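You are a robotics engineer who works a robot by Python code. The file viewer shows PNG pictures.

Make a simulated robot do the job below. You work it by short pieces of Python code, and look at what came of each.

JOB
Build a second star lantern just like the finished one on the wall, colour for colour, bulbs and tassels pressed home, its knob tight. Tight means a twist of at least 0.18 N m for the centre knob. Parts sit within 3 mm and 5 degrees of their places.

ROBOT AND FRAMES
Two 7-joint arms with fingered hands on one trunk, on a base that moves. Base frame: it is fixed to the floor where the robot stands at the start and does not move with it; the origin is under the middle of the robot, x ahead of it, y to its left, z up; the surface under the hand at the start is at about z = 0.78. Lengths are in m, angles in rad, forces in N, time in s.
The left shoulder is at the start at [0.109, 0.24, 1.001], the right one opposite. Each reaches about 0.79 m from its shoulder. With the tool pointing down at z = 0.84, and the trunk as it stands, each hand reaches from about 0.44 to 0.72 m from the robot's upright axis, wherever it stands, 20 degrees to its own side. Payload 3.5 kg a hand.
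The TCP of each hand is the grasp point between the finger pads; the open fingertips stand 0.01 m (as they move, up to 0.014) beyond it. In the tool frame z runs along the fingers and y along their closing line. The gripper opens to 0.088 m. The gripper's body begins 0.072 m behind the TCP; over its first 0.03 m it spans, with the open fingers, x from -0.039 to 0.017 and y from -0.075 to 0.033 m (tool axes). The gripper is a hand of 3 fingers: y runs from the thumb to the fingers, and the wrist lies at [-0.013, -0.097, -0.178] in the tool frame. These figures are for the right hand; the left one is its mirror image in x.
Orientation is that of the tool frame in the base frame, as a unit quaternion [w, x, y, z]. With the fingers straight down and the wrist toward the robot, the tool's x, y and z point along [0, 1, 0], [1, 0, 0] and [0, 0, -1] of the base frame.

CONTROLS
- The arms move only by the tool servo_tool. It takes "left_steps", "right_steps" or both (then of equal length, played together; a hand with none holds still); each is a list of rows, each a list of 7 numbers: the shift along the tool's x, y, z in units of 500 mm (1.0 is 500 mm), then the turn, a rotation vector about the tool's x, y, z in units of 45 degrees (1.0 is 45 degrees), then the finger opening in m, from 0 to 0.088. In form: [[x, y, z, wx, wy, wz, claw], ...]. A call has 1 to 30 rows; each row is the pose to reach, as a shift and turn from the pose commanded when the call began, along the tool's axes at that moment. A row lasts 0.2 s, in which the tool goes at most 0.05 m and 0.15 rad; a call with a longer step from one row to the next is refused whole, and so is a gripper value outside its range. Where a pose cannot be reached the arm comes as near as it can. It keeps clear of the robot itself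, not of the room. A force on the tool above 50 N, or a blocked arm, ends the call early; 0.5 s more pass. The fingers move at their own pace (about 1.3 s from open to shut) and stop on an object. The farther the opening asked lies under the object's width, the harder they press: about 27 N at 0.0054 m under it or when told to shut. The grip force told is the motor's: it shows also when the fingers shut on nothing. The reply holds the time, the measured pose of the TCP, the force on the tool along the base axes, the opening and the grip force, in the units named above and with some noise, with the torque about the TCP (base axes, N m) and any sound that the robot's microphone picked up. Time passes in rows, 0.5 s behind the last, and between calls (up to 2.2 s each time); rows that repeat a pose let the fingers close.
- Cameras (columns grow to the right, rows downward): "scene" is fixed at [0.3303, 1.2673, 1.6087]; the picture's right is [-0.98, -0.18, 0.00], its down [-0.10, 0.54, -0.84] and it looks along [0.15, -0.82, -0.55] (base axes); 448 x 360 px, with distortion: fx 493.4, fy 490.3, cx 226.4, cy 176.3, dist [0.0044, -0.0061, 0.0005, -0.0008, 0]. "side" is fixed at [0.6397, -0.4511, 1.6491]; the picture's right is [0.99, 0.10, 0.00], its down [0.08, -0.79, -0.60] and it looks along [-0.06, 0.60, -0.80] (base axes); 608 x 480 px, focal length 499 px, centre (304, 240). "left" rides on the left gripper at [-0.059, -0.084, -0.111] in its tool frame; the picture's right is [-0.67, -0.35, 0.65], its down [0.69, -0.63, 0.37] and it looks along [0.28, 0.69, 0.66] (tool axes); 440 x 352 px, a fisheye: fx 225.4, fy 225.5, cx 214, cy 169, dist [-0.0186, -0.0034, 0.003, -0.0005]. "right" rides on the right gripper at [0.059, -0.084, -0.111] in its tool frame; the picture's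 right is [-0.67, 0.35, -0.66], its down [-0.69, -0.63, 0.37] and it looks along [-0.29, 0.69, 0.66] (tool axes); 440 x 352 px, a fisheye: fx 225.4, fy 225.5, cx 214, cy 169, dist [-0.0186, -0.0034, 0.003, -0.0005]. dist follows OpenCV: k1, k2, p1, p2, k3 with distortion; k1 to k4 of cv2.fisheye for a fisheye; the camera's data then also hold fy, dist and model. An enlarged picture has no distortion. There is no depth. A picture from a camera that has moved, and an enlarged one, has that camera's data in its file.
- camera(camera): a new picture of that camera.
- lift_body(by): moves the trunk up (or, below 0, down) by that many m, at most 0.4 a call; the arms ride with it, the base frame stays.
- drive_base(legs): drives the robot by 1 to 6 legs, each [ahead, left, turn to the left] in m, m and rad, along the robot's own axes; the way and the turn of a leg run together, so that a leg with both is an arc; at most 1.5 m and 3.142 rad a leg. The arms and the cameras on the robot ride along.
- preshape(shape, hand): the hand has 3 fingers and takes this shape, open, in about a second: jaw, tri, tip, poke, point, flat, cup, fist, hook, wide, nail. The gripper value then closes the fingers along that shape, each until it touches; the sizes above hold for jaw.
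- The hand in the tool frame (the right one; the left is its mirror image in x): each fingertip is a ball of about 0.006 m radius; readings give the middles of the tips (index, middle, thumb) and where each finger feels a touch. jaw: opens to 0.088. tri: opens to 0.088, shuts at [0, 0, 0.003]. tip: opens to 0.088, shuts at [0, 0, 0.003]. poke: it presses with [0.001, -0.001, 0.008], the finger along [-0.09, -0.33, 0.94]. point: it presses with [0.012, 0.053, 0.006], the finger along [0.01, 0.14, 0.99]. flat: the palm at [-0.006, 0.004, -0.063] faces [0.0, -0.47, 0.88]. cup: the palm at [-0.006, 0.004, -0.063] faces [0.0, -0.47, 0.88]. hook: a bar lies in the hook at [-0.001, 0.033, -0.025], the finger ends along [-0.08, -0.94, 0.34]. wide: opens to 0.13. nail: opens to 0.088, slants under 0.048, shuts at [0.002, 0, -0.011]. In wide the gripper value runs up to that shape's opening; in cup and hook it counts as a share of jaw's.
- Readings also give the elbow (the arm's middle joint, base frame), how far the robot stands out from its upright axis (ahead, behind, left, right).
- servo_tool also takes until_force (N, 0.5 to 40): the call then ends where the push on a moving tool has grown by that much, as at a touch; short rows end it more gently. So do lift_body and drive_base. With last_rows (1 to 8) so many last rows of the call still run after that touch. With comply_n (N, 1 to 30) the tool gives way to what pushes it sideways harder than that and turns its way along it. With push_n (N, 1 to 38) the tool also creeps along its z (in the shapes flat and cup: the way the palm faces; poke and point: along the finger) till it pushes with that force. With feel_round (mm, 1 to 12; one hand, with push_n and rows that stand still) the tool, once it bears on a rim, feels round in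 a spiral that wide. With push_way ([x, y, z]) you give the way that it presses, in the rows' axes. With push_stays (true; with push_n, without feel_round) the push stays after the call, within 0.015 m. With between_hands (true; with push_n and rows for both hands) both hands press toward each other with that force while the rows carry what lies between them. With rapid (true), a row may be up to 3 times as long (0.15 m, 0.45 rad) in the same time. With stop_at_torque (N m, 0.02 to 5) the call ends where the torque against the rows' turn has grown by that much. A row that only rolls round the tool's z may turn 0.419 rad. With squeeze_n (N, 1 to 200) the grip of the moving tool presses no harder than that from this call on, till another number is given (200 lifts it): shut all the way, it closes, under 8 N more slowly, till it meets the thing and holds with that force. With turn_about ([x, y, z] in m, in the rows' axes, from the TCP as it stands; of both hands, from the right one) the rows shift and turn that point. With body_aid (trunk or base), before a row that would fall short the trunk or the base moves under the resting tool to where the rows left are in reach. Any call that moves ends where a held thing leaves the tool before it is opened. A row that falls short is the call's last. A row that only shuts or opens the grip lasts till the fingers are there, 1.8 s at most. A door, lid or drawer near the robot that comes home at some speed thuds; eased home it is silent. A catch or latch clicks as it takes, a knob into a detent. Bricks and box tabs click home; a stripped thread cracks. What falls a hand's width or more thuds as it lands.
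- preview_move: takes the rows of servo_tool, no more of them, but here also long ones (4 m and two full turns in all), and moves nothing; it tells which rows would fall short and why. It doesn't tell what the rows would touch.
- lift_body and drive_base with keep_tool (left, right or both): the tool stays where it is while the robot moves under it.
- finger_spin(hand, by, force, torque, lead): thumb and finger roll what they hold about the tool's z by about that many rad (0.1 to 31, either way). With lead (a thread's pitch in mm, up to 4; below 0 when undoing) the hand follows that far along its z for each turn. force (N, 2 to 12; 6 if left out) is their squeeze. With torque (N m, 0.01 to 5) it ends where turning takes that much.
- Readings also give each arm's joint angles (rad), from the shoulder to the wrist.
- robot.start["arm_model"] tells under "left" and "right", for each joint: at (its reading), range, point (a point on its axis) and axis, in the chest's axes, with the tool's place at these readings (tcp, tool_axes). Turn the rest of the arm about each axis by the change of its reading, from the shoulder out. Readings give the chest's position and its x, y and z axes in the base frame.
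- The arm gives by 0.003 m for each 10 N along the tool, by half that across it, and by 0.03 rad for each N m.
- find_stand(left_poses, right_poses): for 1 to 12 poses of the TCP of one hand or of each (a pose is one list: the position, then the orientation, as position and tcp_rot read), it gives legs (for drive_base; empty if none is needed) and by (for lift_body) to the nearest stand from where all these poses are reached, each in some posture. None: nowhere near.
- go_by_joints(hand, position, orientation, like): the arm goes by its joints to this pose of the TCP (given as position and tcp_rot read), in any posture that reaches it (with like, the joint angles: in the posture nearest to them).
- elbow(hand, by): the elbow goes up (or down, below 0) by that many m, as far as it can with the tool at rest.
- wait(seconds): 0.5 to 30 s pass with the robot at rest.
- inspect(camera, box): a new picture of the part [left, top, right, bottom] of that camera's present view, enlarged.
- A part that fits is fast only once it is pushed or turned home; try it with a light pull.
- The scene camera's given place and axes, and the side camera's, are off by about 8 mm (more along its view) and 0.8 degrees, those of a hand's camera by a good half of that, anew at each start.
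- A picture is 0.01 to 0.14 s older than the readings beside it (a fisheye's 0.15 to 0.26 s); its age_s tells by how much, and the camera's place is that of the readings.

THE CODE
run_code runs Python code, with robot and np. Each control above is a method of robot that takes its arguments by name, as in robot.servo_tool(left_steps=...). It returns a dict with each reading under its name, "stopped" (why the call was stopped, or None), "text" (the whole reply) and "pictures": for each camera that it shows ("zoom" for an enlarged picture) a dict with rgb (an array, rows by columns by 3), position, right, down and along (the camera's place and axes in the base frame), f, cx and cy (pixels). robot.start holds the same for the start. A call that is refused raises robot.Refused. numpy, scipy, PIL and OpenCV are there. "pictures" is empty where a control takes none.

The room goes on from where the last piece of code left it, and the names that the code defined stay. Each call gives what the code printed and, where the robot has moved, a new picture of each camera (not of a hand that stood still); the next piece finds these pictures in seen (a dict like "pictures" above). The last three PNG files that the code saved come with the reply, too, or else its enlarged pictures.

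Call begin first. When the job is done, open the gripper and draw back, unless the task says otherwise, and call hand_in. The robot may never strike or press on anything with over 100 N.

Request:
begin()

```text
The code runs in /workdir/runs/start0.
time_s: 0.0
left_position: [0.4309, 0.361, 1.0729]
left_tcp_rot: [0.0, 0.707, 0.707, 0.0]
left_force: [-0.2, 0.5, 0.6]
left_wrist_torque: [0.01, 0.01, -0.01]
left_width: 0.0875
left_grasp_force: 0.1
left_shape: jaw
left_fingertips: [[-0.0053, 0.0492, 0.0022], [0.0094, 0.0497, 0.0031], [-0.0006, -0.0492, 0.0012]]
left_joint angles: [0.251, 1.801, 0.887, 2.025, 2.423, -2.033, 1.353]
left_elbow: [0.1559, 0.5245, 1.088]
right_position: [0.4132, -0.0262, 1.0359]
right_tcp_rot: [-0.009, 0.72, 0.694, -0.01]
right_force: [-0.9, -0.1, 0.1]
right_wrist_torque: [0.03, -0.03, -0.01]
right_width: 0.0875
right_grasp_force: 0.1
right_shape: jaw
right_fingertips: [[0.0045, 0.049, 0.002], [-0.0103, 0.0504, 0.0034], [0.0001, -0.0499, 0.0007]]
right_joint angles: [2.539, 0.967, -1.356, 2.154, -2.068, 1.946, -2.0]
right_elbow: [0.3345, -0.3233, 1.2278]
trunk travel left (down, up): [-0.104, 0.351]
robot x, y, heading: [-0.0037, -0.0008, -0.0]
stands out: [0.494, 0.241, 0.597, 0.377]
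chest position: [0.0703, 0.0019, 1.0131]
chest axes: [[0.9472, -0.0004, -0.3205], [0.0, 1.0, -0.0012], [0.3205, 0.0012, 0.9472]]
at 0 s; pictures: scene, right, left, side
```

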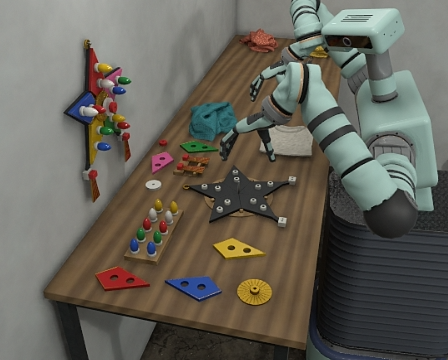

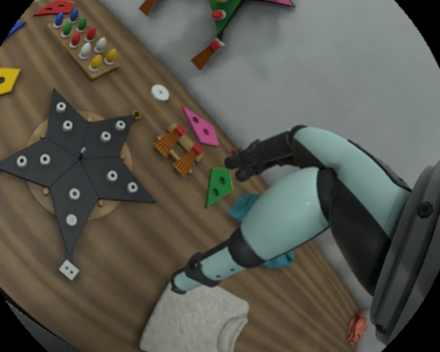

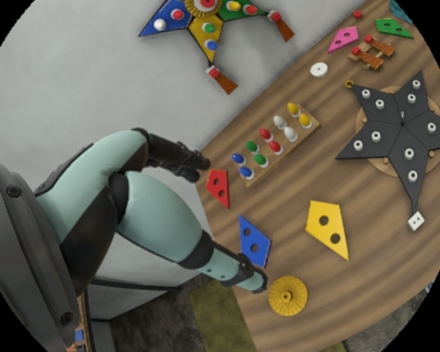

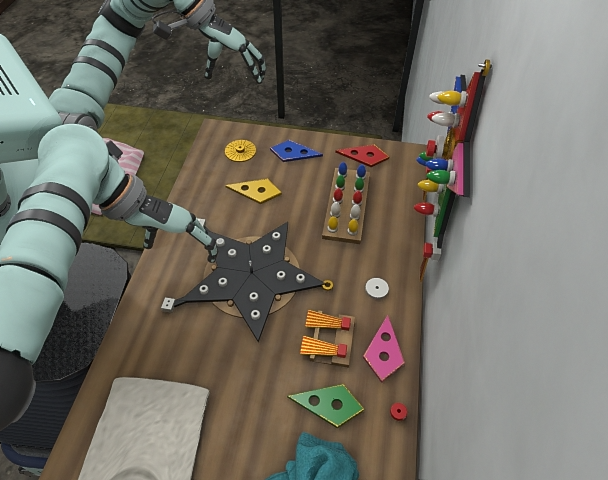

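```python
import numpy as np, cv2, time
from PIL import Image
print(robot.start.keys())
for k,v in robot.start['pictures'].items():
    print(k,{a:b for a,b in v.items() if a!='rgb'})
print(robot.start['arm_model'])
def save(p,name):
    Image.fromarray(p['rgb']).save(name)
r=robot.inspect(camera='scene',box=[50,30,170,210]); save(r['pictures']['zoom'],'a.png'); print({a:b for a,b in r['pictures']['zoom'].items() if a!='rgb'}, r['pictures']['zoom']['rgb'].shape)
r=robot.inspect(camera='side',box=[150,200,350,360]); save(r['pictures']['zoom'],'b.png')
r=robot.inspect(camera='side',box=[400,50,520,290]); save(r['pictures']['zoom'],'c.png')
print(r['text'])
```

```text
dict_keys(['stopped', 'text', 'time_s', 'left_position', 'left_tcp_rot', 'left_force', 'left_wrist_torque', 'left_width', 'left_grasp_force', 'left_shape', 'left_fingertips', 'left_joint angles', 'left_elbow', 'right_position', 'right_tcp_rot', 'right_force', 'right_wrist_torque', 'right_width', 'right_grasp_force', 'right_shape', 'right_fingertips', 'right_joint angles', 'right_elbow', 'trunk travel left (down, up)', 'robot x, y, heading', 'stands out', 'chest position', 'chest axes', 'pictures', 'arm_model'])
scene {'position': array([0.3303, 1.2673, 1.6087]), 'right': array([-0.9841, -0.1777,  0.    ]), 'down': array([-0.097 ,  0.5373, -0.8378]), 'along': array([ 0.1489, -0.8244, -0.546 ]), 'f': 493.4, 'cx': 226.4, 'cy': 176.3, 'fy': 490.3, 'dist': array([ 0.0044, -0.0061,  0.0005, -0.0008,  0.    ]), 'model': 'radial', 'age_s': 0.057}
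right {'position': array([0.3345, 0.0343, 1.1493]), 'right': array([ 0.34  , -0.684 ,  0.6454]), 'down': array([-0.6641, -0.6606, -0.3503]), 'along': array([ 0.6659, -0.3094, -0.6788]), 'f': 225.4, 'cx': 214.0, 'cy': 169.0, 'fy': 225.5, 'dist': array([-0.0186, -0.0034,  0.003 , -0.0005]), 'model': 'fisheye', 'age_s': 0.208}
left {'position': array([0.348 , 0.3018, 1.1835]), 'right': array([-0.3482, -0.6714, -0.6542]), 'down': array([-0.6294,  0.6846, -0.3676]), 'along': array([ 0.6947,  0.2838, -0.661 ]), 'f': 225.4, 'cx': 214.0, 'cy': 169.0, 'fy': 225.5, 'dist': array([-0.0186, -0.0034,  0.003 , -0.0005]), 'model': 'fisheye', 'age_s': 0.193}
side {'position': array([ 0.6397, -0.4511,  1.6491]), 'right': array([0.9948, 0.1022, 0.    ]), 'down': array([ 0.0814, -0.7925, -0.6044]), 'along': array([-0.0618,  0.6013, -0.7967]), 'f': 499.1, 'cx': 304.0, 'cy': 240.0, 'age_s': 0.086}
{'left': {'at': [0.25168, 1.80135, 0.88645, 2.02493, 2.42182, -2.03366, 1.35315], 'range': [[-1.15192, 2.96706], [-0.40143, 2.56563], [-2.56563, 2.56563], [0.03491, 2.51327], [-2.86234, 2.86234], [-2.86234, 2.86234], [-3.00197, 3.00197]], 'point': [[0.036, 0.1718, 0.0005], [0.0409, 0.239, 0.0012], [0.0424, 0.3268, 0.0222], [0.0578, 0.5256, 0.0965], [0.0971, 0.4912, 0.177], [0.1685, 0.3703, 0.3114], [0.214, 0.3704, 0.2805]], 'axis': [[0.0015, -0.955, -0.2966], [0.9677, -0.0735, 0.2413], [-0.016, -0.9726, -0.2318], [0.9089, 0.0824, -0.4088], [-0.3674, 0.6219, -0.6915], [-0.8882, -0.1871, -0.4196], [-0.8278, -0.0015, 0.561]], 'slides': [False, False, False, False, False, False, False], 'tcp': [0.3177, 0.3579, 0.1745], 'tool_axes': [[-0.0008, 1.0, 0.0015], [0.9462, 0.0003, 0.3235], [0.3235, 0.0017, -0.9462]]}, 'right': {'at': [2.54015, 0.96674, -1.35682, 2.15321, -2.06752, 1.94674, -1.9998], 'range': [[-1.15192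, 2.96706], [-0.40143, 2.56563], [-2.56563, 2.56563], [0.03491, 2.51327], [-2.86234, 2.86234], [-2.86234, 2.86234], [-3.00197, 3.00197]], 'point': [[0.0361, -0.1743, 0.0001], [0.0473, -0.231, 0.0348], [0.0872, -0.2671, 0.1073], [0.1851, -0.325, 0.2871], [0.1888, -0.23, 0.2998], [0.1683, -0.0385, 0.2733], [0.2131, -0.0395, 0.2413]], 'axis': [[-0.0007, -0.9557, 0.2944], [0.8265, -0.1663, -0.5378], [0.4419, -0.4001, 0.8029], [-0.8817, -0.029, 0.4709], [-0.1052, 0.9851, -0.1363], [-0.0388, 0.3755, -0.926], [0.8129, -0.0193, -0.5821]], 'slides': [False, False, False, False, False, False, False], 'tcp': [0.3144, -0.0287, 0.1328], 'tool_axes': [[0.0343, 0.9993, 0.0147], [0.9535, -0.0371, 0.299], [0.2994, 0.0038, -0.9541]]}}
{'position': array([0.3303, 1.2673, 1.6087]), 'right': array([-0.9841, -0.1777,  0.    ]), 'down': array([-0.097 ,  0.5373, -0.8378]), 'along': array([ 0.1489, -0.8244, -0.546 ]), 'f': 976.0, 'cx': 453.9, 'cy': 291.2, 'age_s': 0.057} (358, 448, 3)
2.00 times; it has an f, cx and cy of its own
at 0 s; pictures: a.png, b.png, c.png
```

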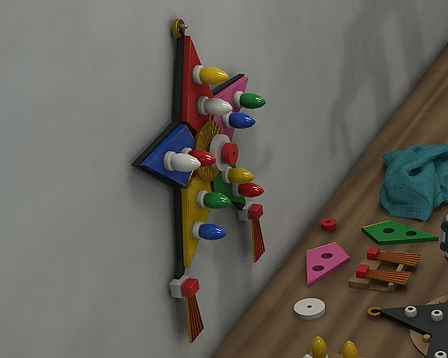

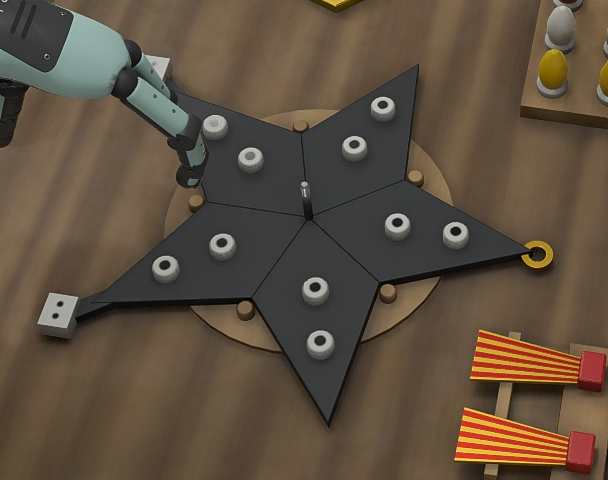

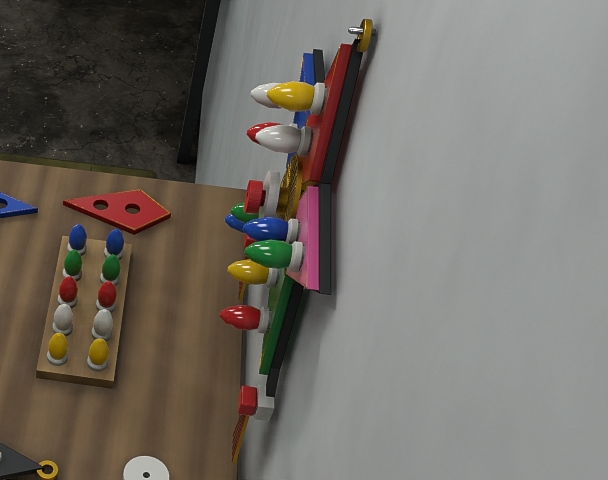

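```python
r=robot.inspect(camera='side',box=[290,295,410,390]); save(r['pictures']['zoom'],'a.png')
r=robot.inspect(camera='side',box=[300,150,420,245]); save(r['pictures']['zoom'],'b.png')
r=robot.inspect(camera='side',box=[210,125,330,220]); save(r['pictures']['zoom'],'c.png')
```

```text
at 0 s; pictures: a.png, b.png, c.png
```

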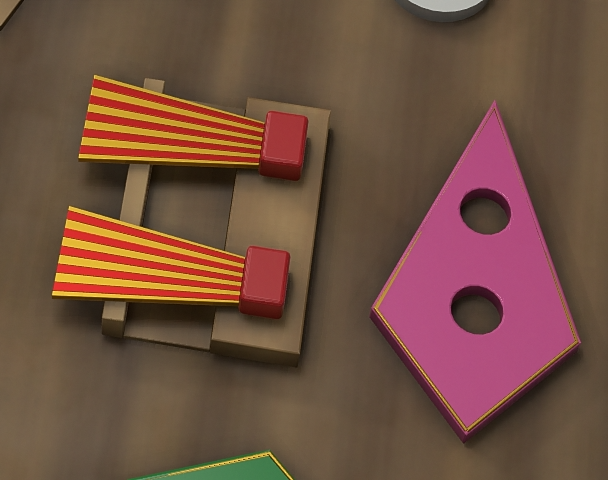

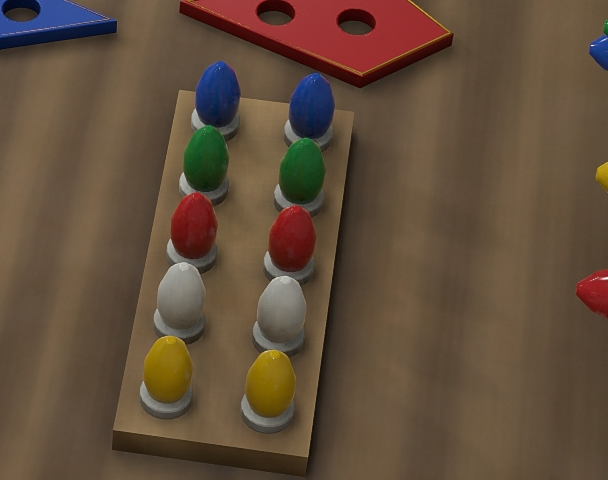

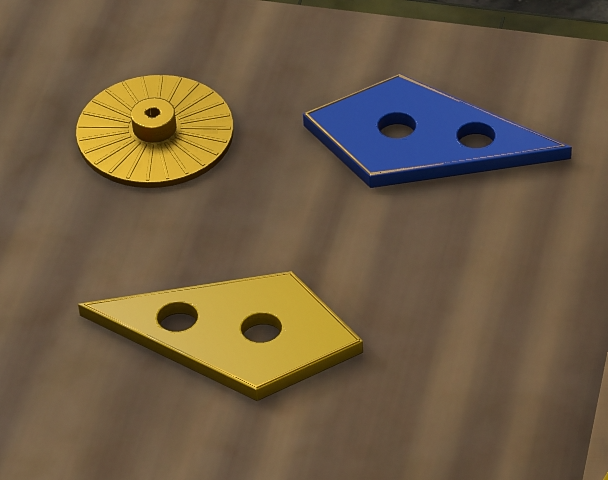

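```python
r=robot.inspect(camera='side',box=[320,360,420,440]); save(r['pictures']['zoom'],'a.png')
r=robot.inspect(camera='scene',box=[60,60,150,132]); save(r['pictures']['zoom'],'b.png')
r=robot.inspect(camera='scene',box=[130,130,220,202]); save(r['pictures']['zoom'],'c.png')
```

```text
at 0 s; pictures: a.png, b.png, c.png
```

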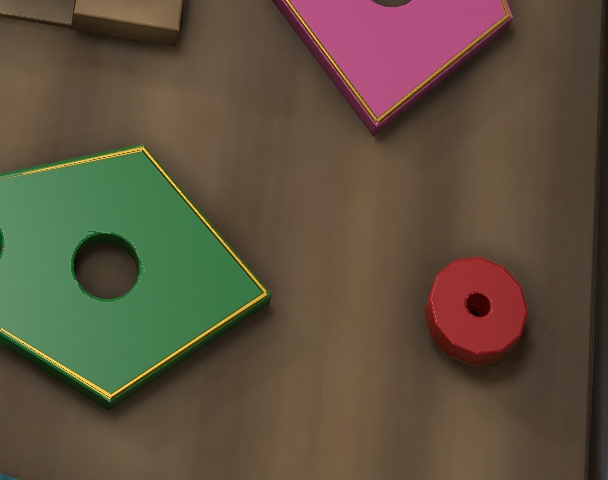

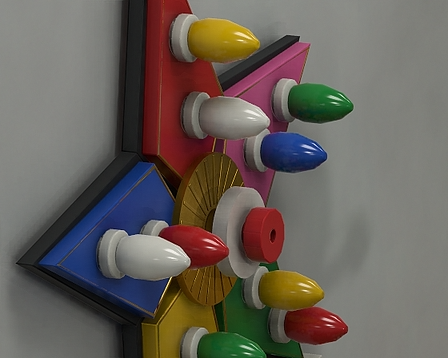

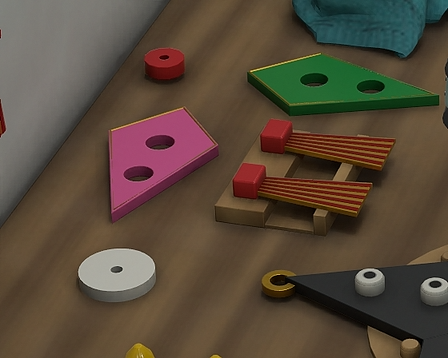

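```python
lib = r'''
import numpy as np, cv2, time, pickle
from PIL import Image, ImageDraw
from scipy.spatial.transform import Rotation as Rot
from scipy.optimize import least_squares
np.set_printoptions(precision=4, suppress=True, linewidth=150)
def save(p,name):
    Image.fromarray(p['rgb'] if isinstance(p,dict) else p).save(name)
def camR(p):
    M=np.array([p['right'],p['down'],p['along']]).T
    U,S,Vt=np.linalg.svd(M); return U@Vt
def ray_cam(p,u,v):
    f=p['f']; fy=p.get('fy',f)
    x=(u-p['cx'])/f; y=(v-p['cy'])/fy
    m=p.get('model')
    if m=='fisheye':
        k=p['dist']; rd=np.hypot(x,y); th=rd
        for _ in range(20):
            th=rd/(1+k[0]*th**2+k[1]*th**4+k[2]*th**6+k[3]*th**8)
        if rd<1e-9: return np.array([0,0,1.])
        return np.array([np.sin(th)*x/rd,np.sin(th)*y/rd,np.cos(th)])
    if m=='radial':
        q=cv2.undistortPoints(np.array([[[x,y]]],float),np.eye(3),np.array(p['dist']))[0,0]; x,y=q
    d=np.array([x,y,1.]); return d/np.linalg.norm(d)
def ray(p,u,v):
    return np.array(p['position']), camR(p)@ray_cam(p,u,v)
def onz(p,u,v,z):
    o,d=ray(p,u,v); return o+d*(z-o[2])/d[2]
def proj_cam(p,Q):
    Q=np.atleast_2d(Q); f=p['f']; fy=p.get('fy',f); m=p.get('model')
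    if m=='fisheye':
        k=p['dist']; r=np.hypot(Q[:,0],Q[:,1]); th=np.arctan2(r,Q[:,2])
        rd=th*(1+k[0]*th**2+k[1]*th**4+k[2]*th**6+k[3]*th**8)
        x=rd*Q[:,0]/np.maximum(r,1e-12); y=rd*Q[:,1]/np.maximum(r,1e-12)
    else:
        x=Q[:,0]/Q[:,2]; y=Q[:,1]/Q[:,2]
        if m=='radial':
            k1,k2,p1,p2,k3=p['dist']; r2=x*x+y*y; s=1+k1*r2+k2*r2**2+k3*r2**3
            x,y=x*s+2*p1*x*y+p2*(r2+2*x*x), y*s+p1*(r2+2*y*y)+2*p2*x*y
    return np.c_[p['cx']+f*x,p['cy']+fy*y]
def proj(p,P):
    P=np.array(P,float); one=P.ndim==1
    uv=proj_cam(p,(np.atleast_2d(P)-p['position'])@camR(p))
    return uv[0] if one else uv
def tri(rays):
    A=np.zeros((3,3)); b=np.zeros(3)
    for o,d in rays:
        M=np.eye(3)-np.outer(d,d); A+=M; b+=M@o
    P=np.linalg.solve(A,b)
    return P,[float(np.linalg.norm((np.eye(3)-np.outer(d,d))@(P-o))) for o,d in rays]
def q2R(q): return Rot.from_quat([q[1],q[2],q[3],q[0]]).as_matrix()
def R2q(R):
    q=Rot.from_matrix(R).as_quat(); return [float(q[3]),float(q[0]),float(q[1]),float(q[2])]
R0=np.array([[0,1,0],[1,0,0],[0,0,-1.]]).T
def Rz(a): return Rot.from_euler('z',a,degrees=True).as_matrix()
def Rdown(yaw=0,pitch=0,roll=0):
    # yaw: direction of tool y (thumb->fingers) in deg from base x; pitch: about tool x; roll about tool y
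    return Rz(yaw)@R0@Rot.from_euler('x',pitch,degrees=True).as_matrix()@Rot.from_euler('y',roll,degrees=True).as_matrix()
'''
open('lib.py','w').write(lib); exec(lib)
S=robot.start['pictures']
side=S['side']; scene=S['scene']
pts={'post':(251.5,272),'ring':(327,285),'tipB':(287.5,221.5),'tipP':(258,340),'socG':(168,303),'red':(363,154),'blue':(295,151),'yel':(254,188),'pink':(385,348),'green':(330,403),'ros':(240,150),'wash':(377,287),'knob':(398.5,410),'tas1':(346,323),'tas2':(342,350),'bulbY1':(333,227),'bulbB2':(361,175)}
for k,(u,v) in pts.items(): print(k,onz(side,u,v,0.79))
print(tri([ray(side,377,287),ray(scene,153.3,184),ray(S['left'],319,69.5),ray(S['right'],160,92)]))
print(tri([ray(side,398.5,410),ray(scene,163,142),ray(S['left'],358,14.5)]))
print(tri([ray(side,240,148),ray(scene,254.5,289),ray(S['left'],286,296)]))
```

```text
post [0.4739 0.1039 0.79  ]
ring [0.631  0.0884 0.79  ]
tipB [0.5313 0.2449 0.79  ]
tipP [ 0.5113 -0.0457  0.79  ]
socG [0.3222 0.0148 0.79  ]
red [0.6915 0.4792 0.79  ]
blue [0.5222 0.4727 0.79  ]
yel [0.4407 0.3376 0.79  ]
pink [ 0.7483 -0.0376  0.79  ]
green [ 0.6541 -0.1506  0.79  ]
ros [0.3848 0.4622 0.79  ]
wash [0.7317 0.094  0.79  ]
knob [ 0.7719 -0.1506  0.79  ]
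tas1 [0.6737 0.0067 0.79  ]
tas2 [ 0.6692 -0.0498  0.79  ]
bulbY1 [0.633  0.2396 0.79  ]
bulbB2 [0.689  0.4058 0.79  ]
(array([0.748 , 0.0942, 0.7852]), [0.016073218166153123, 0.016780300872576533, 0.003853185379695904, 0.006809034759059087])
(array([ 0.786 , -0.15  ,  0.7898]), [0.013896362376001248, 0.019606857837635813, 0.008550273235688619])
(array([0.3967, 0.4711, 0.7871]), [0.01362722966962783, 0.012782951391845902, 0.002266968008594549])
at 0 s; pictures: none, as the robot has not moved
```

```python
for i in range(5):
    r=robot.wait(seconds=0.5)
    print(r['right_position'],r['right_tcp_rot'],r['right_force'],r['right_wrist_torque'],r['left_position'],r['left_tcp_rot'],r['robot x, y, heading'])
c=robot.camera(camera='right'); print({a:b for a,b in c['pictures']['right'].items() if a!='rgb'}); print(c.keys())
c=robot.camera(camera='right'); print({a:b for a,b in c['pictures']['right'].items() if a!='rgb'})
print('ring',tri([ray(side,486,66),ray(scene,87,44)]))
print('tassel blk',tri([ray(S['left'],213,71),ray(scene,92,175)]))
print('tassel blk',tri([ray(S['left'],275,16),ray(scene,127,136),ray(side,428,250),ray(S['right'],214,45)]))
print('knob',tri([ray(S['left'],204,2),ray(scene,113,107),ray(side,429,147)]))
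print(r['text'])
```

```text
[0.4136, -0.0263, 1.0355] [-0.009, 0.72, 0.694, -0.01] [0.1, 0.5, -0.3] [-0.01, 0.01, 0.02] [0.4307, 0.3607, 1.0731] [0.0, 0.707, 0.707, -0.001] [-0.0037, -0.0008, -0.0]
[0.4135, -0.0263, 1.0355] [-0.009, 0.72, 0.694, -0.01] [-0.3, 0.2, -1.0] [0.02, -0.03, 0.03] [0.4307, 0.3607, 1.0731] [0.0, 0.707, 0.707, -0.001] [-0.0037, -0.0008, -0.0]
[0.4135, -0.0263, 1.0355] [-0.009, 0.72, 0.694, -0.01] [0.8, 0.5, -0.5] [-0.03, 0.0, -0.01] [0.4306, 0.3607, 1.0731] [0.0, 0.707, 0.707, -0.001] [-0.0037, -0.0008, -0.0]
[0.4135, -0.0263, 1.0355] [-0.009, 0.72, 0.694, -0.01] [-0.4, 0.1, 0.2] [-0.05, 0.01, -0.03] [0.4306, 0.3607, 1.0731] [0.0, 0.707, 0.707, -0.001] [-0.0037, -0.0008, -0.0]
[0.4135, -0.0263, 1.0355] [-0.009, 0.72, 0.694, -0.01] [0.4, -0.4, 0.2] [0.02, -0.01, -0.01] [0.4306, 0.3607, 1.0731] [0.0, 0.707, 0.707, -0.001] [-0.0037, -0.0008, -0.0]
{'position': array([0.3349, 0.0343, 1.1489]), 'right': array([ 0.3406, -0.6834,  0.6457]), 'down': array([-0.6644, -0.661 , -0.349 ]), 'along': array([ 0.6653, -0.3101, -0.6791]), 'f': 225.4, 'cx': 214.0, 'cy': 169.0, 'fy': 225.5, 'dist': array([-0.0186, -0.0034,  0.003 , -0.0005]), 'model': 'fisheye', 'age_s': 0.203}
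dict_keys(['stopped', 'text', 'taken', 'pictures'])
{'position': array([0.3349, 0.0343, 1.1489]), 'right': array([ 0.3406, -0.6834,  0.6457]), 'down': array([-0.6644, -0.661 , -0.349 ]), 'along': array([ 0.6653, -0.3101, -0.6791]), 'f': 225.4, 'cx': 214.0, 'cy': 169.0, 'fy': 225.5, 'dist': array([-0.0186, -0.0034,  0.003 , -0.0005]), 'model': 'fisheye', 'age_s': 0.203}
ring (array([0.8434, 0.208 , 1.2342]), [0.010147971445654252, 0.010147971445653796])
tassel blk (array([0.857 , 0.287 , 0.9284]), [0.004771602824794364, 0.004771602824794102])
tassel blk (array([0.8184, 0.0845, 0.9386]), [0.004730112711384909, 0.015229605552751723, 0.014323381221197404, 0.006335579447702654])
knob (array([0.7971, 0.1983, 1.0808]), [0.007529633176617128, 0.015004826248047973, 0.01403115533881508])
time_s: 2.5
left_position: [0.4306, 0.3607, 1.0731]
left_tcp_rot: [0.0, 0.707, 0.707, -0.001]
left_force: [1.5, -0.5, 0.0]
left_mean force: [0.11, 0.05, -0.02]
left_wrist_torque: [0.0, -0.01, 0.0]
left_width: 0.0875
left_grasp_force: 0.1
left_shape: jaw
left_fingertips: [[-0.0053, 0.0492, 0.0022], [0.0094, 0.0497, 0.0031], [-0.0006, -0.0492, 0.0012]]
left_joint angles: [0.251, 1.801, 0.887, 2.025, 2.424, -2.035, 1.354]
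left_elbow: [0.1559, 0.5245, 1.088]
right_position: [0.4135, -0.0263, 1.0355]
right_tcp_rot: [-0.009, 0.72, 0.694, -0.01]
right_force: [0.4, -0.4, 0.2]
right_mean force: [0.01, -0.35, -0.07]
right_wrist_torque: [0.02, -0.01, -0.01]
right_width: 0.0875
right_grasp_force: 0.1
right_shape: jaw
right_fingertips: [[0.0045, 0.049, 0.002], [-0.0103, 0.0504, 0.0034], [0.0001, -0.0499, 0.0007]]
right_joint angles: [2.539, 0.967, -1.358, 2.152, -2.068, 1.946, -2.0]
right_elbow: [0.3345, -0.3233, 1.2278]
trunk travel left (down, up): [-0.104, 0.351]
robot x, y, heading: [-0.0037, -0.0008, -0.0]
stands out: [0.494, 0.241, 0.596, 0.376]
chest position: [0.0702, 0.0019, 1.0131]
chest axes: [[0.9472, -0.0004, -0.3205], [0.0, 1.0, -0.0012], [0.3205, 0.0012, 0.9472]]
at 3 s; pictures: scene, side
```

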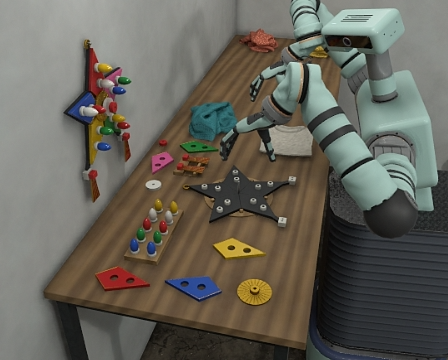

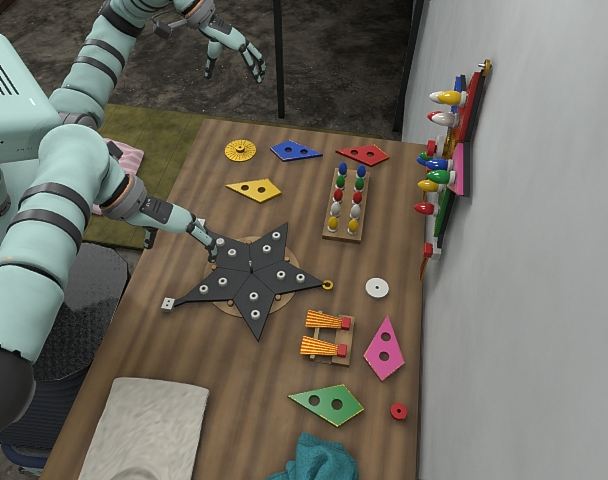

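```python
lib2 = r'''
ST={}
def upd(r):
    for k,v in r.items():
        if k not in('pictures',): ST[k]=v
    return r
def pose(h):
    return np.array(ST[h+'_position'],float), q2R(ST[h+'_tcp_rot'])
CLAW={'left':0.088,'right':0.088}
def mkrows(h,wps,claw=None,v=0.04,w=0.13,start=None):
    p0,Ra=pose(h) if start is None else start
    if claw is None: claw=CLAW[h]
    rows=[]; pp,Rp=p0,Ra
    for p,R in wps:
        p=np.array(p,float)
        if R is None: R=Rp
        rv=Rot.from_matrix(Rp.T@R).as_rotvec()
        n=max(1,int(np.ceil(max(np.linalg.norm(p-pp)/v,np.linalg.norm(rv)/w)-1e-6)))
        for i in range(1,n+1):
            pi=pp+(p-pp)*i/n; Ri=Rp@Rot.from_rotvec(rv*i/n).as_matrix()
            rows.append([*(Ra.T@(pi-p0)/0.5),*(Rot.from_matrix(Ra.T@Ri).as_rotvec()/(np.pi/4)),claw])
        pp,Rp=p,R
    return [[float(x) for x in r] for r in rows]
def brief(h,r=None):
    p,R=pose(h)
    yaw=np.degrees(np.arctan2(R[1,1],R[0,1]))
    print(h,'p',p,'yaw %.1f'%yaw,'z',R[:,2].round(3),'F',ST[h+'_force'],'T',ST[h+'_wrist_torque'],'w',ST[h+'_width'],'g',ST[h+'_grasp_force'],'stop:',ST.get('stopped'))
def extra(r):
    known=('time_s','left_position','left_tcp_rot','left_force','left_wrist','left_width','left_grasp','left_shape','left_fingertips','left_joint','left_elbow','right_position','right_tcp_rot','right_force','right_wrist','right_width','right_grasp','right_shape','right_fingertips','right_joint','right_elbow','trunk travel','robot x','stands out','chest ')
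    for l in r['text'].split('\n'):
        if l.strip() and not l.startswith(known): print('   |',l)
def servo(h,rows,quiet=False,**kw):
    r=upd(robot.servo_tool(**{h+'_steps':rows},**kw)); CLAW[h]=rows[-1][6]
    if not quiet or r['stopped']: brief(h); extra(r)
    return r
def move(h,p,R=None,claw=None,v=0.04,w=0.13,fine=0,quiet=False,**kw):
    p=np.array(p,float)
    if R is None: R=pose(h)[1]
    for it in range(6):
        rows=mkrows(h,[(p,R)],claw,v,w)
        if len(rows)<=30:
            r=servo(h,rows,quiet=True,**kw); break
        r=servo(h,rows[:20],quiet=True,**kw)
        if r['stopped']: return r
    for i in range(fine):
        if r['stopped']: break
        pp,RR=pose(h)
        if np.linalg.norm(pp-p)<0.0003 and Rot.from_matrix(RR.T@R).magnitude()<0.004: break
        if np.linalg.norm(pp-p)>0.006: break
        r=servo(h,mkrows(h,[(p,R)],claw,v,w),quiet=True)
    pp,RR=pose(h)
    if not quiet:
        brief(h); extra(r)
    e=np.linalg.norm(pp-p); a=np.degrees(Rot.from_matrix(RR.T@R).magnitude())
    if (e>0.003 or a>1.5) and not kw: print('  !! off target',e,a)
    return r
def rel(h,d,claw=None,v=0.04,**kw):
    p,R=pose(h)
    return servo(h,mkrows(h,[(p+np.array(d),R)],claw,v),**kw)
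def grip(h,c,n=1,**kw):
    return servo(h,[[0,0,0,0,0,0,float(c)]]*n,**kw)
def preview(h,wps):
    p0,Ra=pose(h); rows=[]
    for p,R in wps:
        rows.append([float(x) for x in [*(Ra.T@(np.array(p)-p0)/0.5),*(Rot.from_matrix(Ra.T@R).as_rotvec()/(np.pi/4)),CLAW[h]]])
    r=robot.preview_move(**{h+'_steps':rows}); print(r['text']); return r
def cam(c): return robot.camera(camera=c)['pictures'][c]
def zoom(c,box): return robot.inspect(camera=c,box=[int(round(b)) for b in box])['pictures']['zoom']
'''
open('lib2.py','w').write(lib2); exec(lib2)
upd(robot.wait(seconds=0.5))
for yaw in (-60,-30,0,30,60,90,120):
    print(yaw); preview('right',[([0.48,0.05,0.92],Rdown(yaw))])
for yaw in (-120,-90,-60,-30,0,30,60):
    print(yaw); preview('left',[([0.48,0.15,0.92],Rdown(yaw))])
```

```text
-60
every row is in reach
right fingertips at the last pose, as now bent (base frame): [[0.508, 0.009, 0.92], [0.496, 0.002, 0.919], [0.454, 0.093, 0.921]]
-30
every row is in reach
right fingertips at the last pose, as now bent (base frame): [[0.524, 0.029, 0.92], [0.518, 0.017, 0.919], [0.436, 0.074, 0.921]]
0
every row is in reach
right fingertips at the last pose, as now bent (base frame): [[0.528, 0.054, 0.92], [0.529, 0.04, 0.919], [0.429, 0.049, 0.921]]
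30
every row is in reach
right fingertips at the last pose, as now bent (base frame): [[0.519, 0.078, 0.92], [0.527, 0.067, 0.919], [0.436, 0.024, 0.921]]
60
every row is in reach
right fingertips at the last pose, as now bent (base frame): [[0.499, 0.094, 0.92], [0.512, 0.088, 0.919], [0.454, 0.006, 0.921]]
90
right hand would fall short: row 1 (row 1: joint 7 at its end (1 is at the shoulder); short by 0.039 m and 0.401 rad; another posture of the arm reaches the last pose; with body_aid the robot looks for a place from which the rows are in reach)
right fingertips at the last pose, as now bent (base frame): [[0.474, 0.098, 0.92], [0.488, 0.099, 0.919], [0.479, -0.001, 0.921]]
120
right hand would fall short: row 1 (row 1: joint 7 at its end (1 is at the shoulder); short by 0.068 m and 0.942 rad; another posture of the arm reaches the last pose; with body_aid the robot looks for a place from which the rows are in reach)
right fingertips at the last pose, as now bent (base frame): [[0.45, 0.089, 0.92], [0.462, 0.097, 0.919], [0.504, 0.006, 0.921]]
-120
every row is in reach
left fingertips at the last pose, as now bent (base frame): [[0.45, 0.109, 0.92], [0.461, 0.101, 0.919], [0.503, 0.192, 0.921]]
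-90
every row is in reach
left fingertips at the last pose, as now bent (base frame): [[0.474, 0.1, 0.92], [0.488, 0.099, 0.919], [0.478, 0.199, 0.921]]
-60
every row is in reach
left fingertips at the last pose, as now bent (base frame): [[0.499, 0.104, 0.92], [0.511, 0.11, 0.919], [0.453, 0.192, 0.921]]
-30
every row is in reach
left fingertips at the last pose, as now bent (base frame): [[0.518, 0.12, 0.92], [0.526, 0.132, 0.919], [0.435, 0.174, 0.921]]
0
every row is in reach
left fingertips at the last pose, as now bent (base frame): [[0.528, 0.144, 0.92], [0.529, 0.158, 0.919], [0.429, 0.149, 0.921]]
30
every row is in reach
left fingertips at the last pose, as now bent (base frame): [[0.523, 0.169, 0.92], [0.517, 0.182, 0.919], [0.435, 0.124, 0.921]]
60
every row is in reach
left fingertips at the last pose, as now bent (base frame): [[0.507, 0.189, 0.92], [0.496, 0.197, 0.919], [0.454, 0.106, 0.921]]
at 3 s; pictures: scene, side
```

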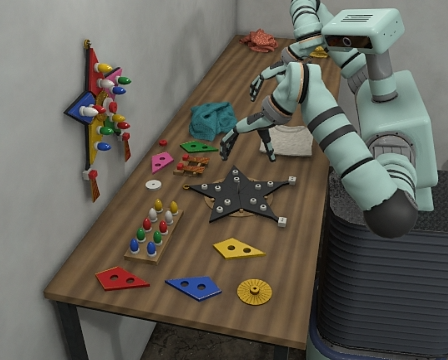

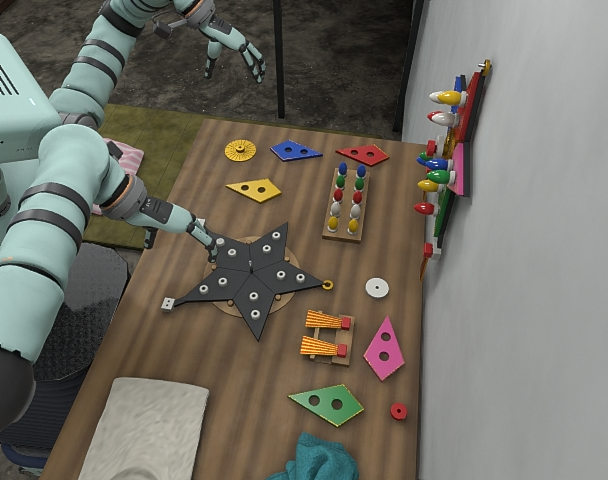

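```python
move('right',[0.47,0.03,0.90],Rdown(0),fine=2)
c=cam('right')
print(proj(c,[0.485,0.105,0.80]))
u,v=proj(c,[0.485,0.105,0.80])
z=zoom('right',[u-100,v-80,u+100,v+80]); save(z,'a.png'); print({a:b for a,b in z.items() if a!='rgb'})
```

```text
right p [0.4712 0.0304 0.9001] yaw 0.1 z [ 0.  0. -1.] F [0.1, 0.2, -0.5] T [0.0, -0.01, 0.0] w 0.0879 g 0.0 stop: None
   | right joints allow a turn about the tool's z of: [5.411, -1.047]
[ 99.1003 171.8092]
Traceback (most recent call last):
  File "code7", line 5, in <module>
    z=zoom('right',[u-100,v-80,u+100,v+80]); save(z,'a.png'); print({a:b for a,b in z.items() if a!='rgb'})
Refused: -1 is not a number from 0 to 440
at 6 s; pictures: scene, right, side
```

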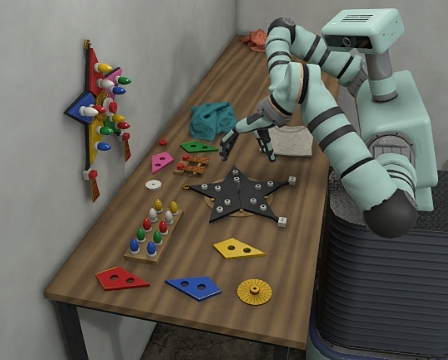

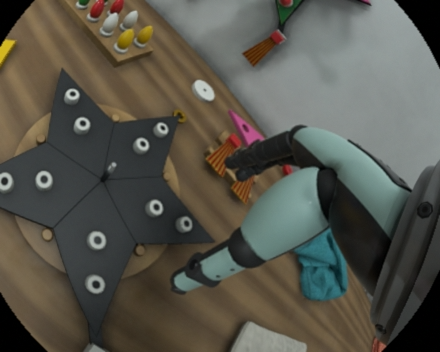

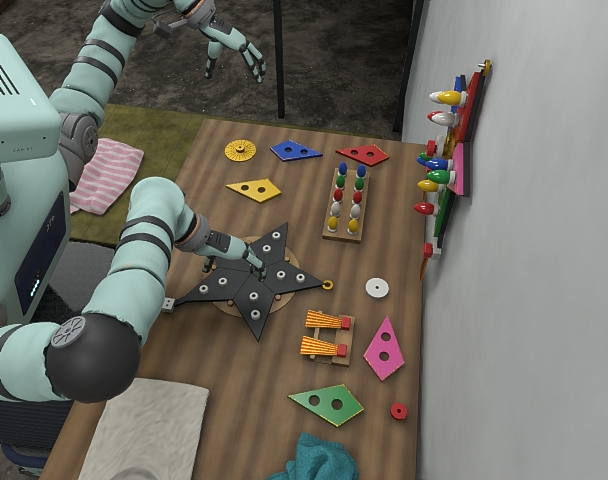

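```python
lib3=r'''
SZ={'left':(440,352),'right':(440,352),'side':(608,480),'scene':(448,360)}
def zoomc(c,u,v,half):
    W,H=SZ[c]; hw=half; hh=half*H/W
    u=min(max(u,hw),W-hw); v=min(max(v,hh),H-hh)
    z=zoom(c,[u-hw,v-hh,u+hw,v+hh]); z['cam']=c; return z
'''
exec(lib3)
z=zoomc('right',100,180,100); save(z,'a.png'); print({a:b for a,b in z.items() if a!='rgb'}, z['rgb'].shape)
z=zoomc('right',120,160,36); save(z,'b.png'); print({a:b for a,b in z.items() if a!='rgb'})
print({a:b for a,b in c.items() if a!='rgb'})
for i in range(3):
    servo('right',mkrows('right',[([0.47,0.03,0.90],Rdown(0))]))
```

```text
{'position': array([0.3855, 0.0876, 1.0104]), 'right': array([ 0.3511, -0.6697,  0.6545]), 'down': array([-0.6271, -0.6872, -0.3667]), 'along': array([ 0.6953, -0.2817, -0.6613]), 'f': 282.5, 'cx': 457.5, 'cy': 192.8, 'age_s': 0.215, 'cam': 'right'} (440, 440, 3)
{'position': array([0.3855, 0.0876, 1.0104]), 'right': array([ 0.3511, -0.6697,  0.6545]), 'down': array([-0.6271, -0.6872, -0.3667]), 'along': array([ 0.6953, -0.2817, -0.6613]), 'f': 1098.3, 'cx': 729.1, 'cy': 270.6, 'age_s': 0.215, 'cam': 'right'}
{'position': array([0.3855, 0.0876, 1.0104]), 'right': array([ 0.3511, -0.6697,  0.6545]), 'down': array([-0.6271, -0.6872, -0.3667]), 'along': array([ 0.6953, -0.2817, -0.6613]), 'f': 225.4, 'cx': 214.0, 'cy': 169.0, 'fy': 225.5, 'dist': array([-0.0186, -0.0034,  0.003 , -0.0005]), 'model': 'fisheye', 'age_s': 0.215}
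right p [0.4696 0.0292 0.8984] yaw 0.1 z [ 0.003  0.    -1.   ] F [-1.4, -0.3, 0.3] T [0.0, -0.03, 0.03] w 0.0879 g 0.1 stop: None
   | right joints allow a turn about the tool's z of: [5.411, -1.222]
right p [0.4697 0.0299 0.9011] yaw 0.3 z [-0.008 -0.003 -1.   ] F [-0.2, 0.7, 0.3] T [0.0, 0.0, 0.02] w 0.0879 g 0.0 stop: None
   | right joints allow a turn about the tool's z of: [5.411, -1.222]
right p [0.4703 0.0296 0.9007] yaw -0.5 z [-0.001 -0.001 -1.   ] F [-0.2, 0.0, -0.1] T [-0.02, -0.01, 0.01] w 0.0879 g 0.1 stop: None
   | right joints allow a turn about the tool's z of: [5.236, -1.222]
at 8 s; pictures: scene, side, a.png, b.png
```

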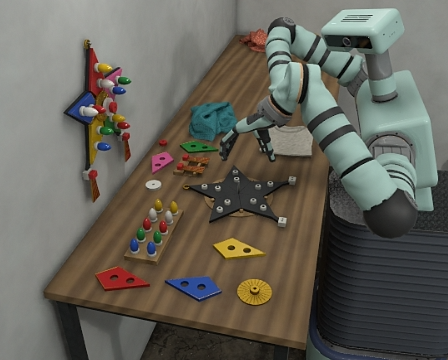

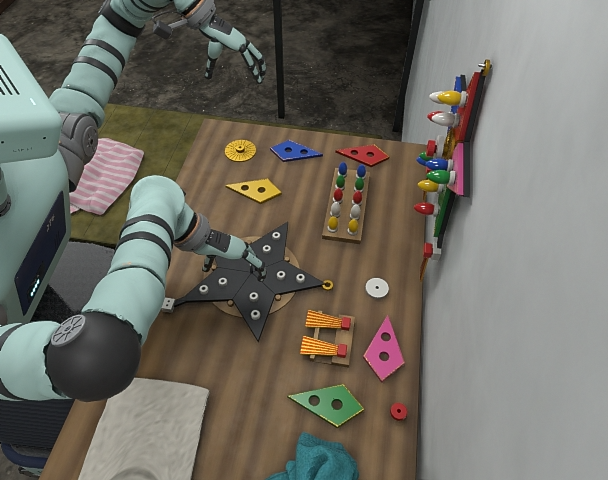

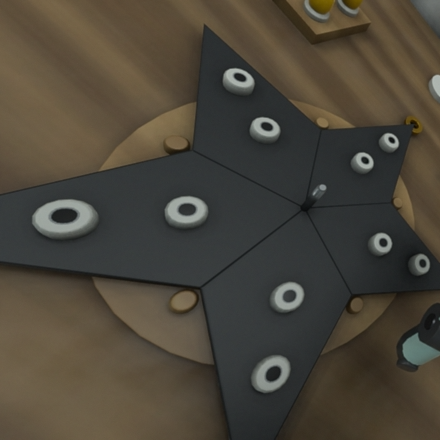

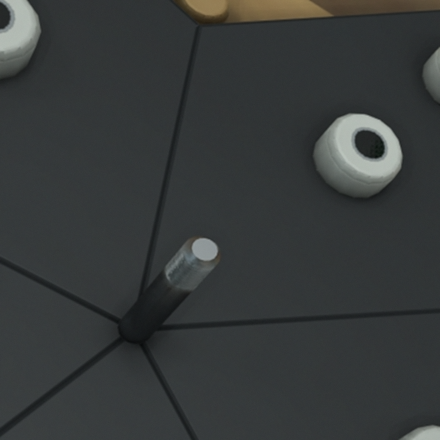

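```python
lib3+=r'''
def warp_plane(p,C,half,res,R=None):
    # ortho view of the horizontal plane through C; image up = +x, image left = +y
    n=int(round(2*half/res))
    g=(np.arange(n)-(n-1)/2)*res
    X=C[0]-g[:,None]+0*g[None,:]; Y=C[1]-g[None,:]+0*g[:,None]
    P=np.c_[X.ravel(),Y.ravel(),np.full(n*n,C[2])]
    uv=proj(p,P).astype(np.float32)-PIXOFF
    im=cv2.remap(p['rgb'],uv[:,0].reshape(n,n),uv[:,1].reshape(n,n),cv2.INTER_LINEAR)
    def back(u,v): return np.array([C[0]-(v-(n-1)/2)*res,C[1]-(u-(n-1)/2)*res,C[2]])
    return im,back
PIXOFF=0.5
def find_dark(p,C,rmin=0.002,rmax=0.005,half=0.02,res=0.0001):
    im,back=warp_plane(p,C,half,res)
    g=cv2.GaussianBlur(im.min(axis=2).astype(np.float32),(0,0),1.5)
    hi=np.percentile(g,97); lo=np.percentile(g[g>1],3) if (g>1).any() else 0
    m=(g<(hi+lo)/2).astype(np.uint8)
    n,lab,st,cen=cv2.connectedComponentsWithStats(m)
    best=None
    for i in range(1,n):
        x,y,w,h,a=st[i]; r=np.sqrt(a/np.pi)*res
        if x==0 or y==0 or x+w>=m.shape[1] or y+h>=m.shape[0]: continue
        if not rmin<r<rmax: continue
        if a/(w*h*np.pi/4)<0.9 or a/(w*h*np.pi/4)>1.1 or not 0.85<w/h<1.18: continue
        P=back(*cen[i]); d=np.linalg.norm(P-C)
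        if best is None or d<best[0]: best=(d,P,r)
    return best,im
'''
exec(lib3); open('lib3.py','w').write(lib3)
za={'position': np.array([0.3855, 0.0876, 1.0104]), 'right': np.array([ 0.3511, -0.6697,  0.6545]), 'down': np.array([-0.6271, -0.6872, -0.3667]), 'along': np.array([ 0.6953, -0.2817, -0.6613]), 'f': 282.5, 'cx': 457.5, 'cy': 192.8}
px={'Bi':(266,128),'Bo':(238,78),'Ri':(365,160),'Ro':(391,141),'Pi':(384,243),'Po':(423,264),'Gi':(289,297),'Go':(273,373),'Yi':(187,210),'Yo':(64,216)}
SOCK={k:onz(za,*v,0.803) for k,v in px.items()}
for k in SOCK: print(k,SOCK[k])
OBS=[]
def observe(cname,names=None,half=0.022,show=None,pts=None):
    pts=pts or SOCK
    c=cam(cname); W,H=SZ[cname]; ims=[]; got=[]
    for k in (names or pts):
        u,v=proj(c,pts[k])
        if not(15<u<W-15 and 15<v<H-15): continue
        if cname in('left','right') and np.hypot(u-214,v-169)>200: continue
        d=np.linalg.norm(pts[k]-c['position'])
        hw=max(W/12+1,c['f']*half/d*1.2)
        z=zoomc(cname,u,v,hw)
        b,im=find_dark(z,pts[k],half=half)
        ims.append(cv2.resize(im,(150,150)))
        if b:
            o=np.array(z['position']); dd=b[1]-o; dd/=np.linalg.norm(dd)
            OBS.append(dict(cam=cname,name=k,o=o,R=camR(z),d=camR(z).T@dd,r=b[2],dist=np.linalg.norm(b[1]-o)))
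            got.append('%s(%.1f,%.1f r%.1f)'%(k,*(1000*(b[1]-pts[k]))[:2],b[2]*1000))
    print(cname,' '.join(got))
    if show and ims:
        while len(ims)%5: ims.append(np.zeros((150,150,3),np.uint8))
        save(np.vstack([np.hstack(ims[i:i+5]) for i in range(0,len(ims),5)]),show)
t=time.time()
observe('right',show='a.png'); print(time.time()-t)
```

```text
Bi [0.5076 0.1546 0.803 ]
Bo [0.5231 0.1928 0.803 ]
Ri [0.5481 0.0919 0.803 ]
Ro [0.5872 0.0881 0.803 ]
Pi [0.4994 0.0345 0.803 ]
Po [ 0.5085 -0.0052  0.803 ]
Gi [0.43   0.0639 0.803 ]
Go [0.3958 0.0433 0.803 ]
Yi [0.4363 0.1379 0.803 ]
Yo [0.4055 0.1645 0.803 ]
right Bi(4.8,0.4 r3.8) Bo(5.7,0.1 r3.8) Ri(3.2,-1.4 r3.8) Ro(5.9,-1.5 r3.9) Pi(2.0,-0.5 r3.8) Po(2.1,-1.2 r3.8) Gi(2.2,-0.1 r3.8) Go(1.0,-0.3 r3.8) Yi(2.7,0.4 r3.8)
8.471042156219482
at 8 s; pictures: a.png
```

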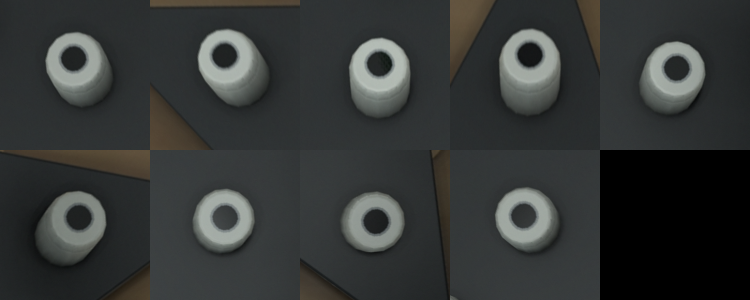

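```python
for k in SOCK: SOCK[k]=SOCK[k]+np.array([0.002,0,0.002])
poses=[([0.44,0.06,0.90],Rdown(-30)),([0.42,0.12,0.90],Rdown(-60)),([0.43,0.05,0.97],Rdown(-10,-20)),([0.50,0.03,0.88],Rdown(30)),([0.55,0.05,0.90],Rdown(55)),([0.46,0.08,0.875],Rdown(10,15))]
for p,R in poses:
    move('right',p,R); robot.wait(seconds=0.5)
    observe('right')
```

```text
right p [0.4391 0.0612 0.8989] yaw -29.8 z [ 0.  0. -1.] F [-0.5, -0.4, 0.2] T [0.02, -0.02, -0.02] w 0.0879 g 0.1 stop: None
   | right joints allow a turn about the tool's z of: [4.712, -1.745]
right Bi(-4.1,1.1 r3.7) Bo(-4.0,0.2 r3.7) Ri(-6.1,0.6 r3.7) Ro(-4.7,1.0 r3.7) Pi(-5.5,2.0 r3.8) Po(-5.2,1.9 r3.8) Gi(-4.4,1.3 r3.8) Go(-5.0,0.9 r3.6)
right p [0.4267 0.1021 0.8999] yaw -50.6 z [ 0.001 -0.004 -1.   ] F [0.1, 0.0, -0.2] T [-0.04, -0.02, 0.04] w 0.0879 g 0.1 stop: None
   | right hand out of reach, approached as far as the arm can: row 4 (row 4: the arm would meet the robot's body; short by 0.007 m and 0.052 rad)
   | right joints allow a turn about the tool's z of: [0.0, -2.269]
  !! off target 0.019113084523435783 9.372079228059121
right Bi(-5.1,1.0 r3.7) Bo(-5.1,0.1 r3.7) Ri(-7.0,0.4 r3.7) Ro(-5.7,0.8 r3.7) Pi(-6.4,1.4 r3.8) Po(-5.9,1.3 r3.8) Yi(-5.5,0.7 r3.8) Yo(-5.4,0.6 r3.7)
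right p [0.4291 0.0493 0.9682] yaw -9.8 z [ 0.338 -0.052 -0.94 ] F [-0.6, -0.9, 0.6] T [0.0, 0.01, -0.02] w 0.0879 g 0.1 stop: None
   | right joints allow a turn about the tool's z of: [4.887, -1.571]
right Bi(-5.1,-2.2 r3.7) Bo(-5.0,-3.4 r3.7) Ri(-7.4,-2.4 r3.7) Ro(-6.2,-2.3 r3.7) Pi(-6.8,-0.5 r3.7) Po(-6.7,-0.2 r3.7) Gi(-5.3,-1.1 r3.7) Go(-5.7,-1.4 r3.7) Yi(-5.4,-2.0 r3.7)
right p [0.5008 0.0285 0.8821] yaw 29.7 z [ 0.002  0.003 -1.   ] F [0.5, 0.0, 0.3] T [0.01, -0.02, -0.03] w 0.0879 g 0.1 stop: None
   | right joints allow a turn about the tool's z of: [5.934, -0.524]
right Bi(0.2,1.0 r3.8) Bo(0.7,0.3 r3.8) Ri(-1.5,0.3 r3.8) Ro(0.5,0.6 r3.8) Pi(-1.6,1.4 r3.8) Po(-1.4,1.4 r3.7) Yi(-0.8,0.5 r3.8) Yo(-0.8,0.2 r3.7)
right p [0.551  0.0515 0.899 ] yaw 55.1 z [-0.005  0.006 -1.   ] F [0.1, -0.3, 0.2] T [-0.02, -0.03, 0.0] w 0.0879 g 0.1 stop: None
   | right joints allow a turn about the tool's z of: [2.094, 0.0]
right Bi(1.2,0.5 r3.7) Bo(1.4,-0.3 r3.7) Ri(-1.2,0.4 r3.7) Ro(0.2,0.9 r3.7) Pi(-0.5,2.0 r3.6) Po(-0.6,2.5 r3.7) Gi(1.0,1.1 r3.5) Yi(1.0,0.1 r3.7)
right p [0.4587 0.08   0.8757] yaw 10.0 z [-0.252 -0.05  -0.966] F [0.0, 0.5, -0.8] T [0.04, 0.01, -0.01] w 0.0879 g 0.1 stop: None
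   | right joints allow a turn about the tool's z of: [1.047, -0.873]
right Bi(0.2,0.8 r3.8) Bo(0.4,0.1 r3.7) Ri(-1.3,-0.0 r3.7) Ro(0.5,0.6 r3.7) Pi(-1.0,1.2 r3.7) Gi(-0.2,0.5 r3.7) Go(-0.7,0.1 r3.7)
at 20 s; pictures: scene, right, side, 129_zoom.png, 130_zoom.png, 131_zoom.png
```

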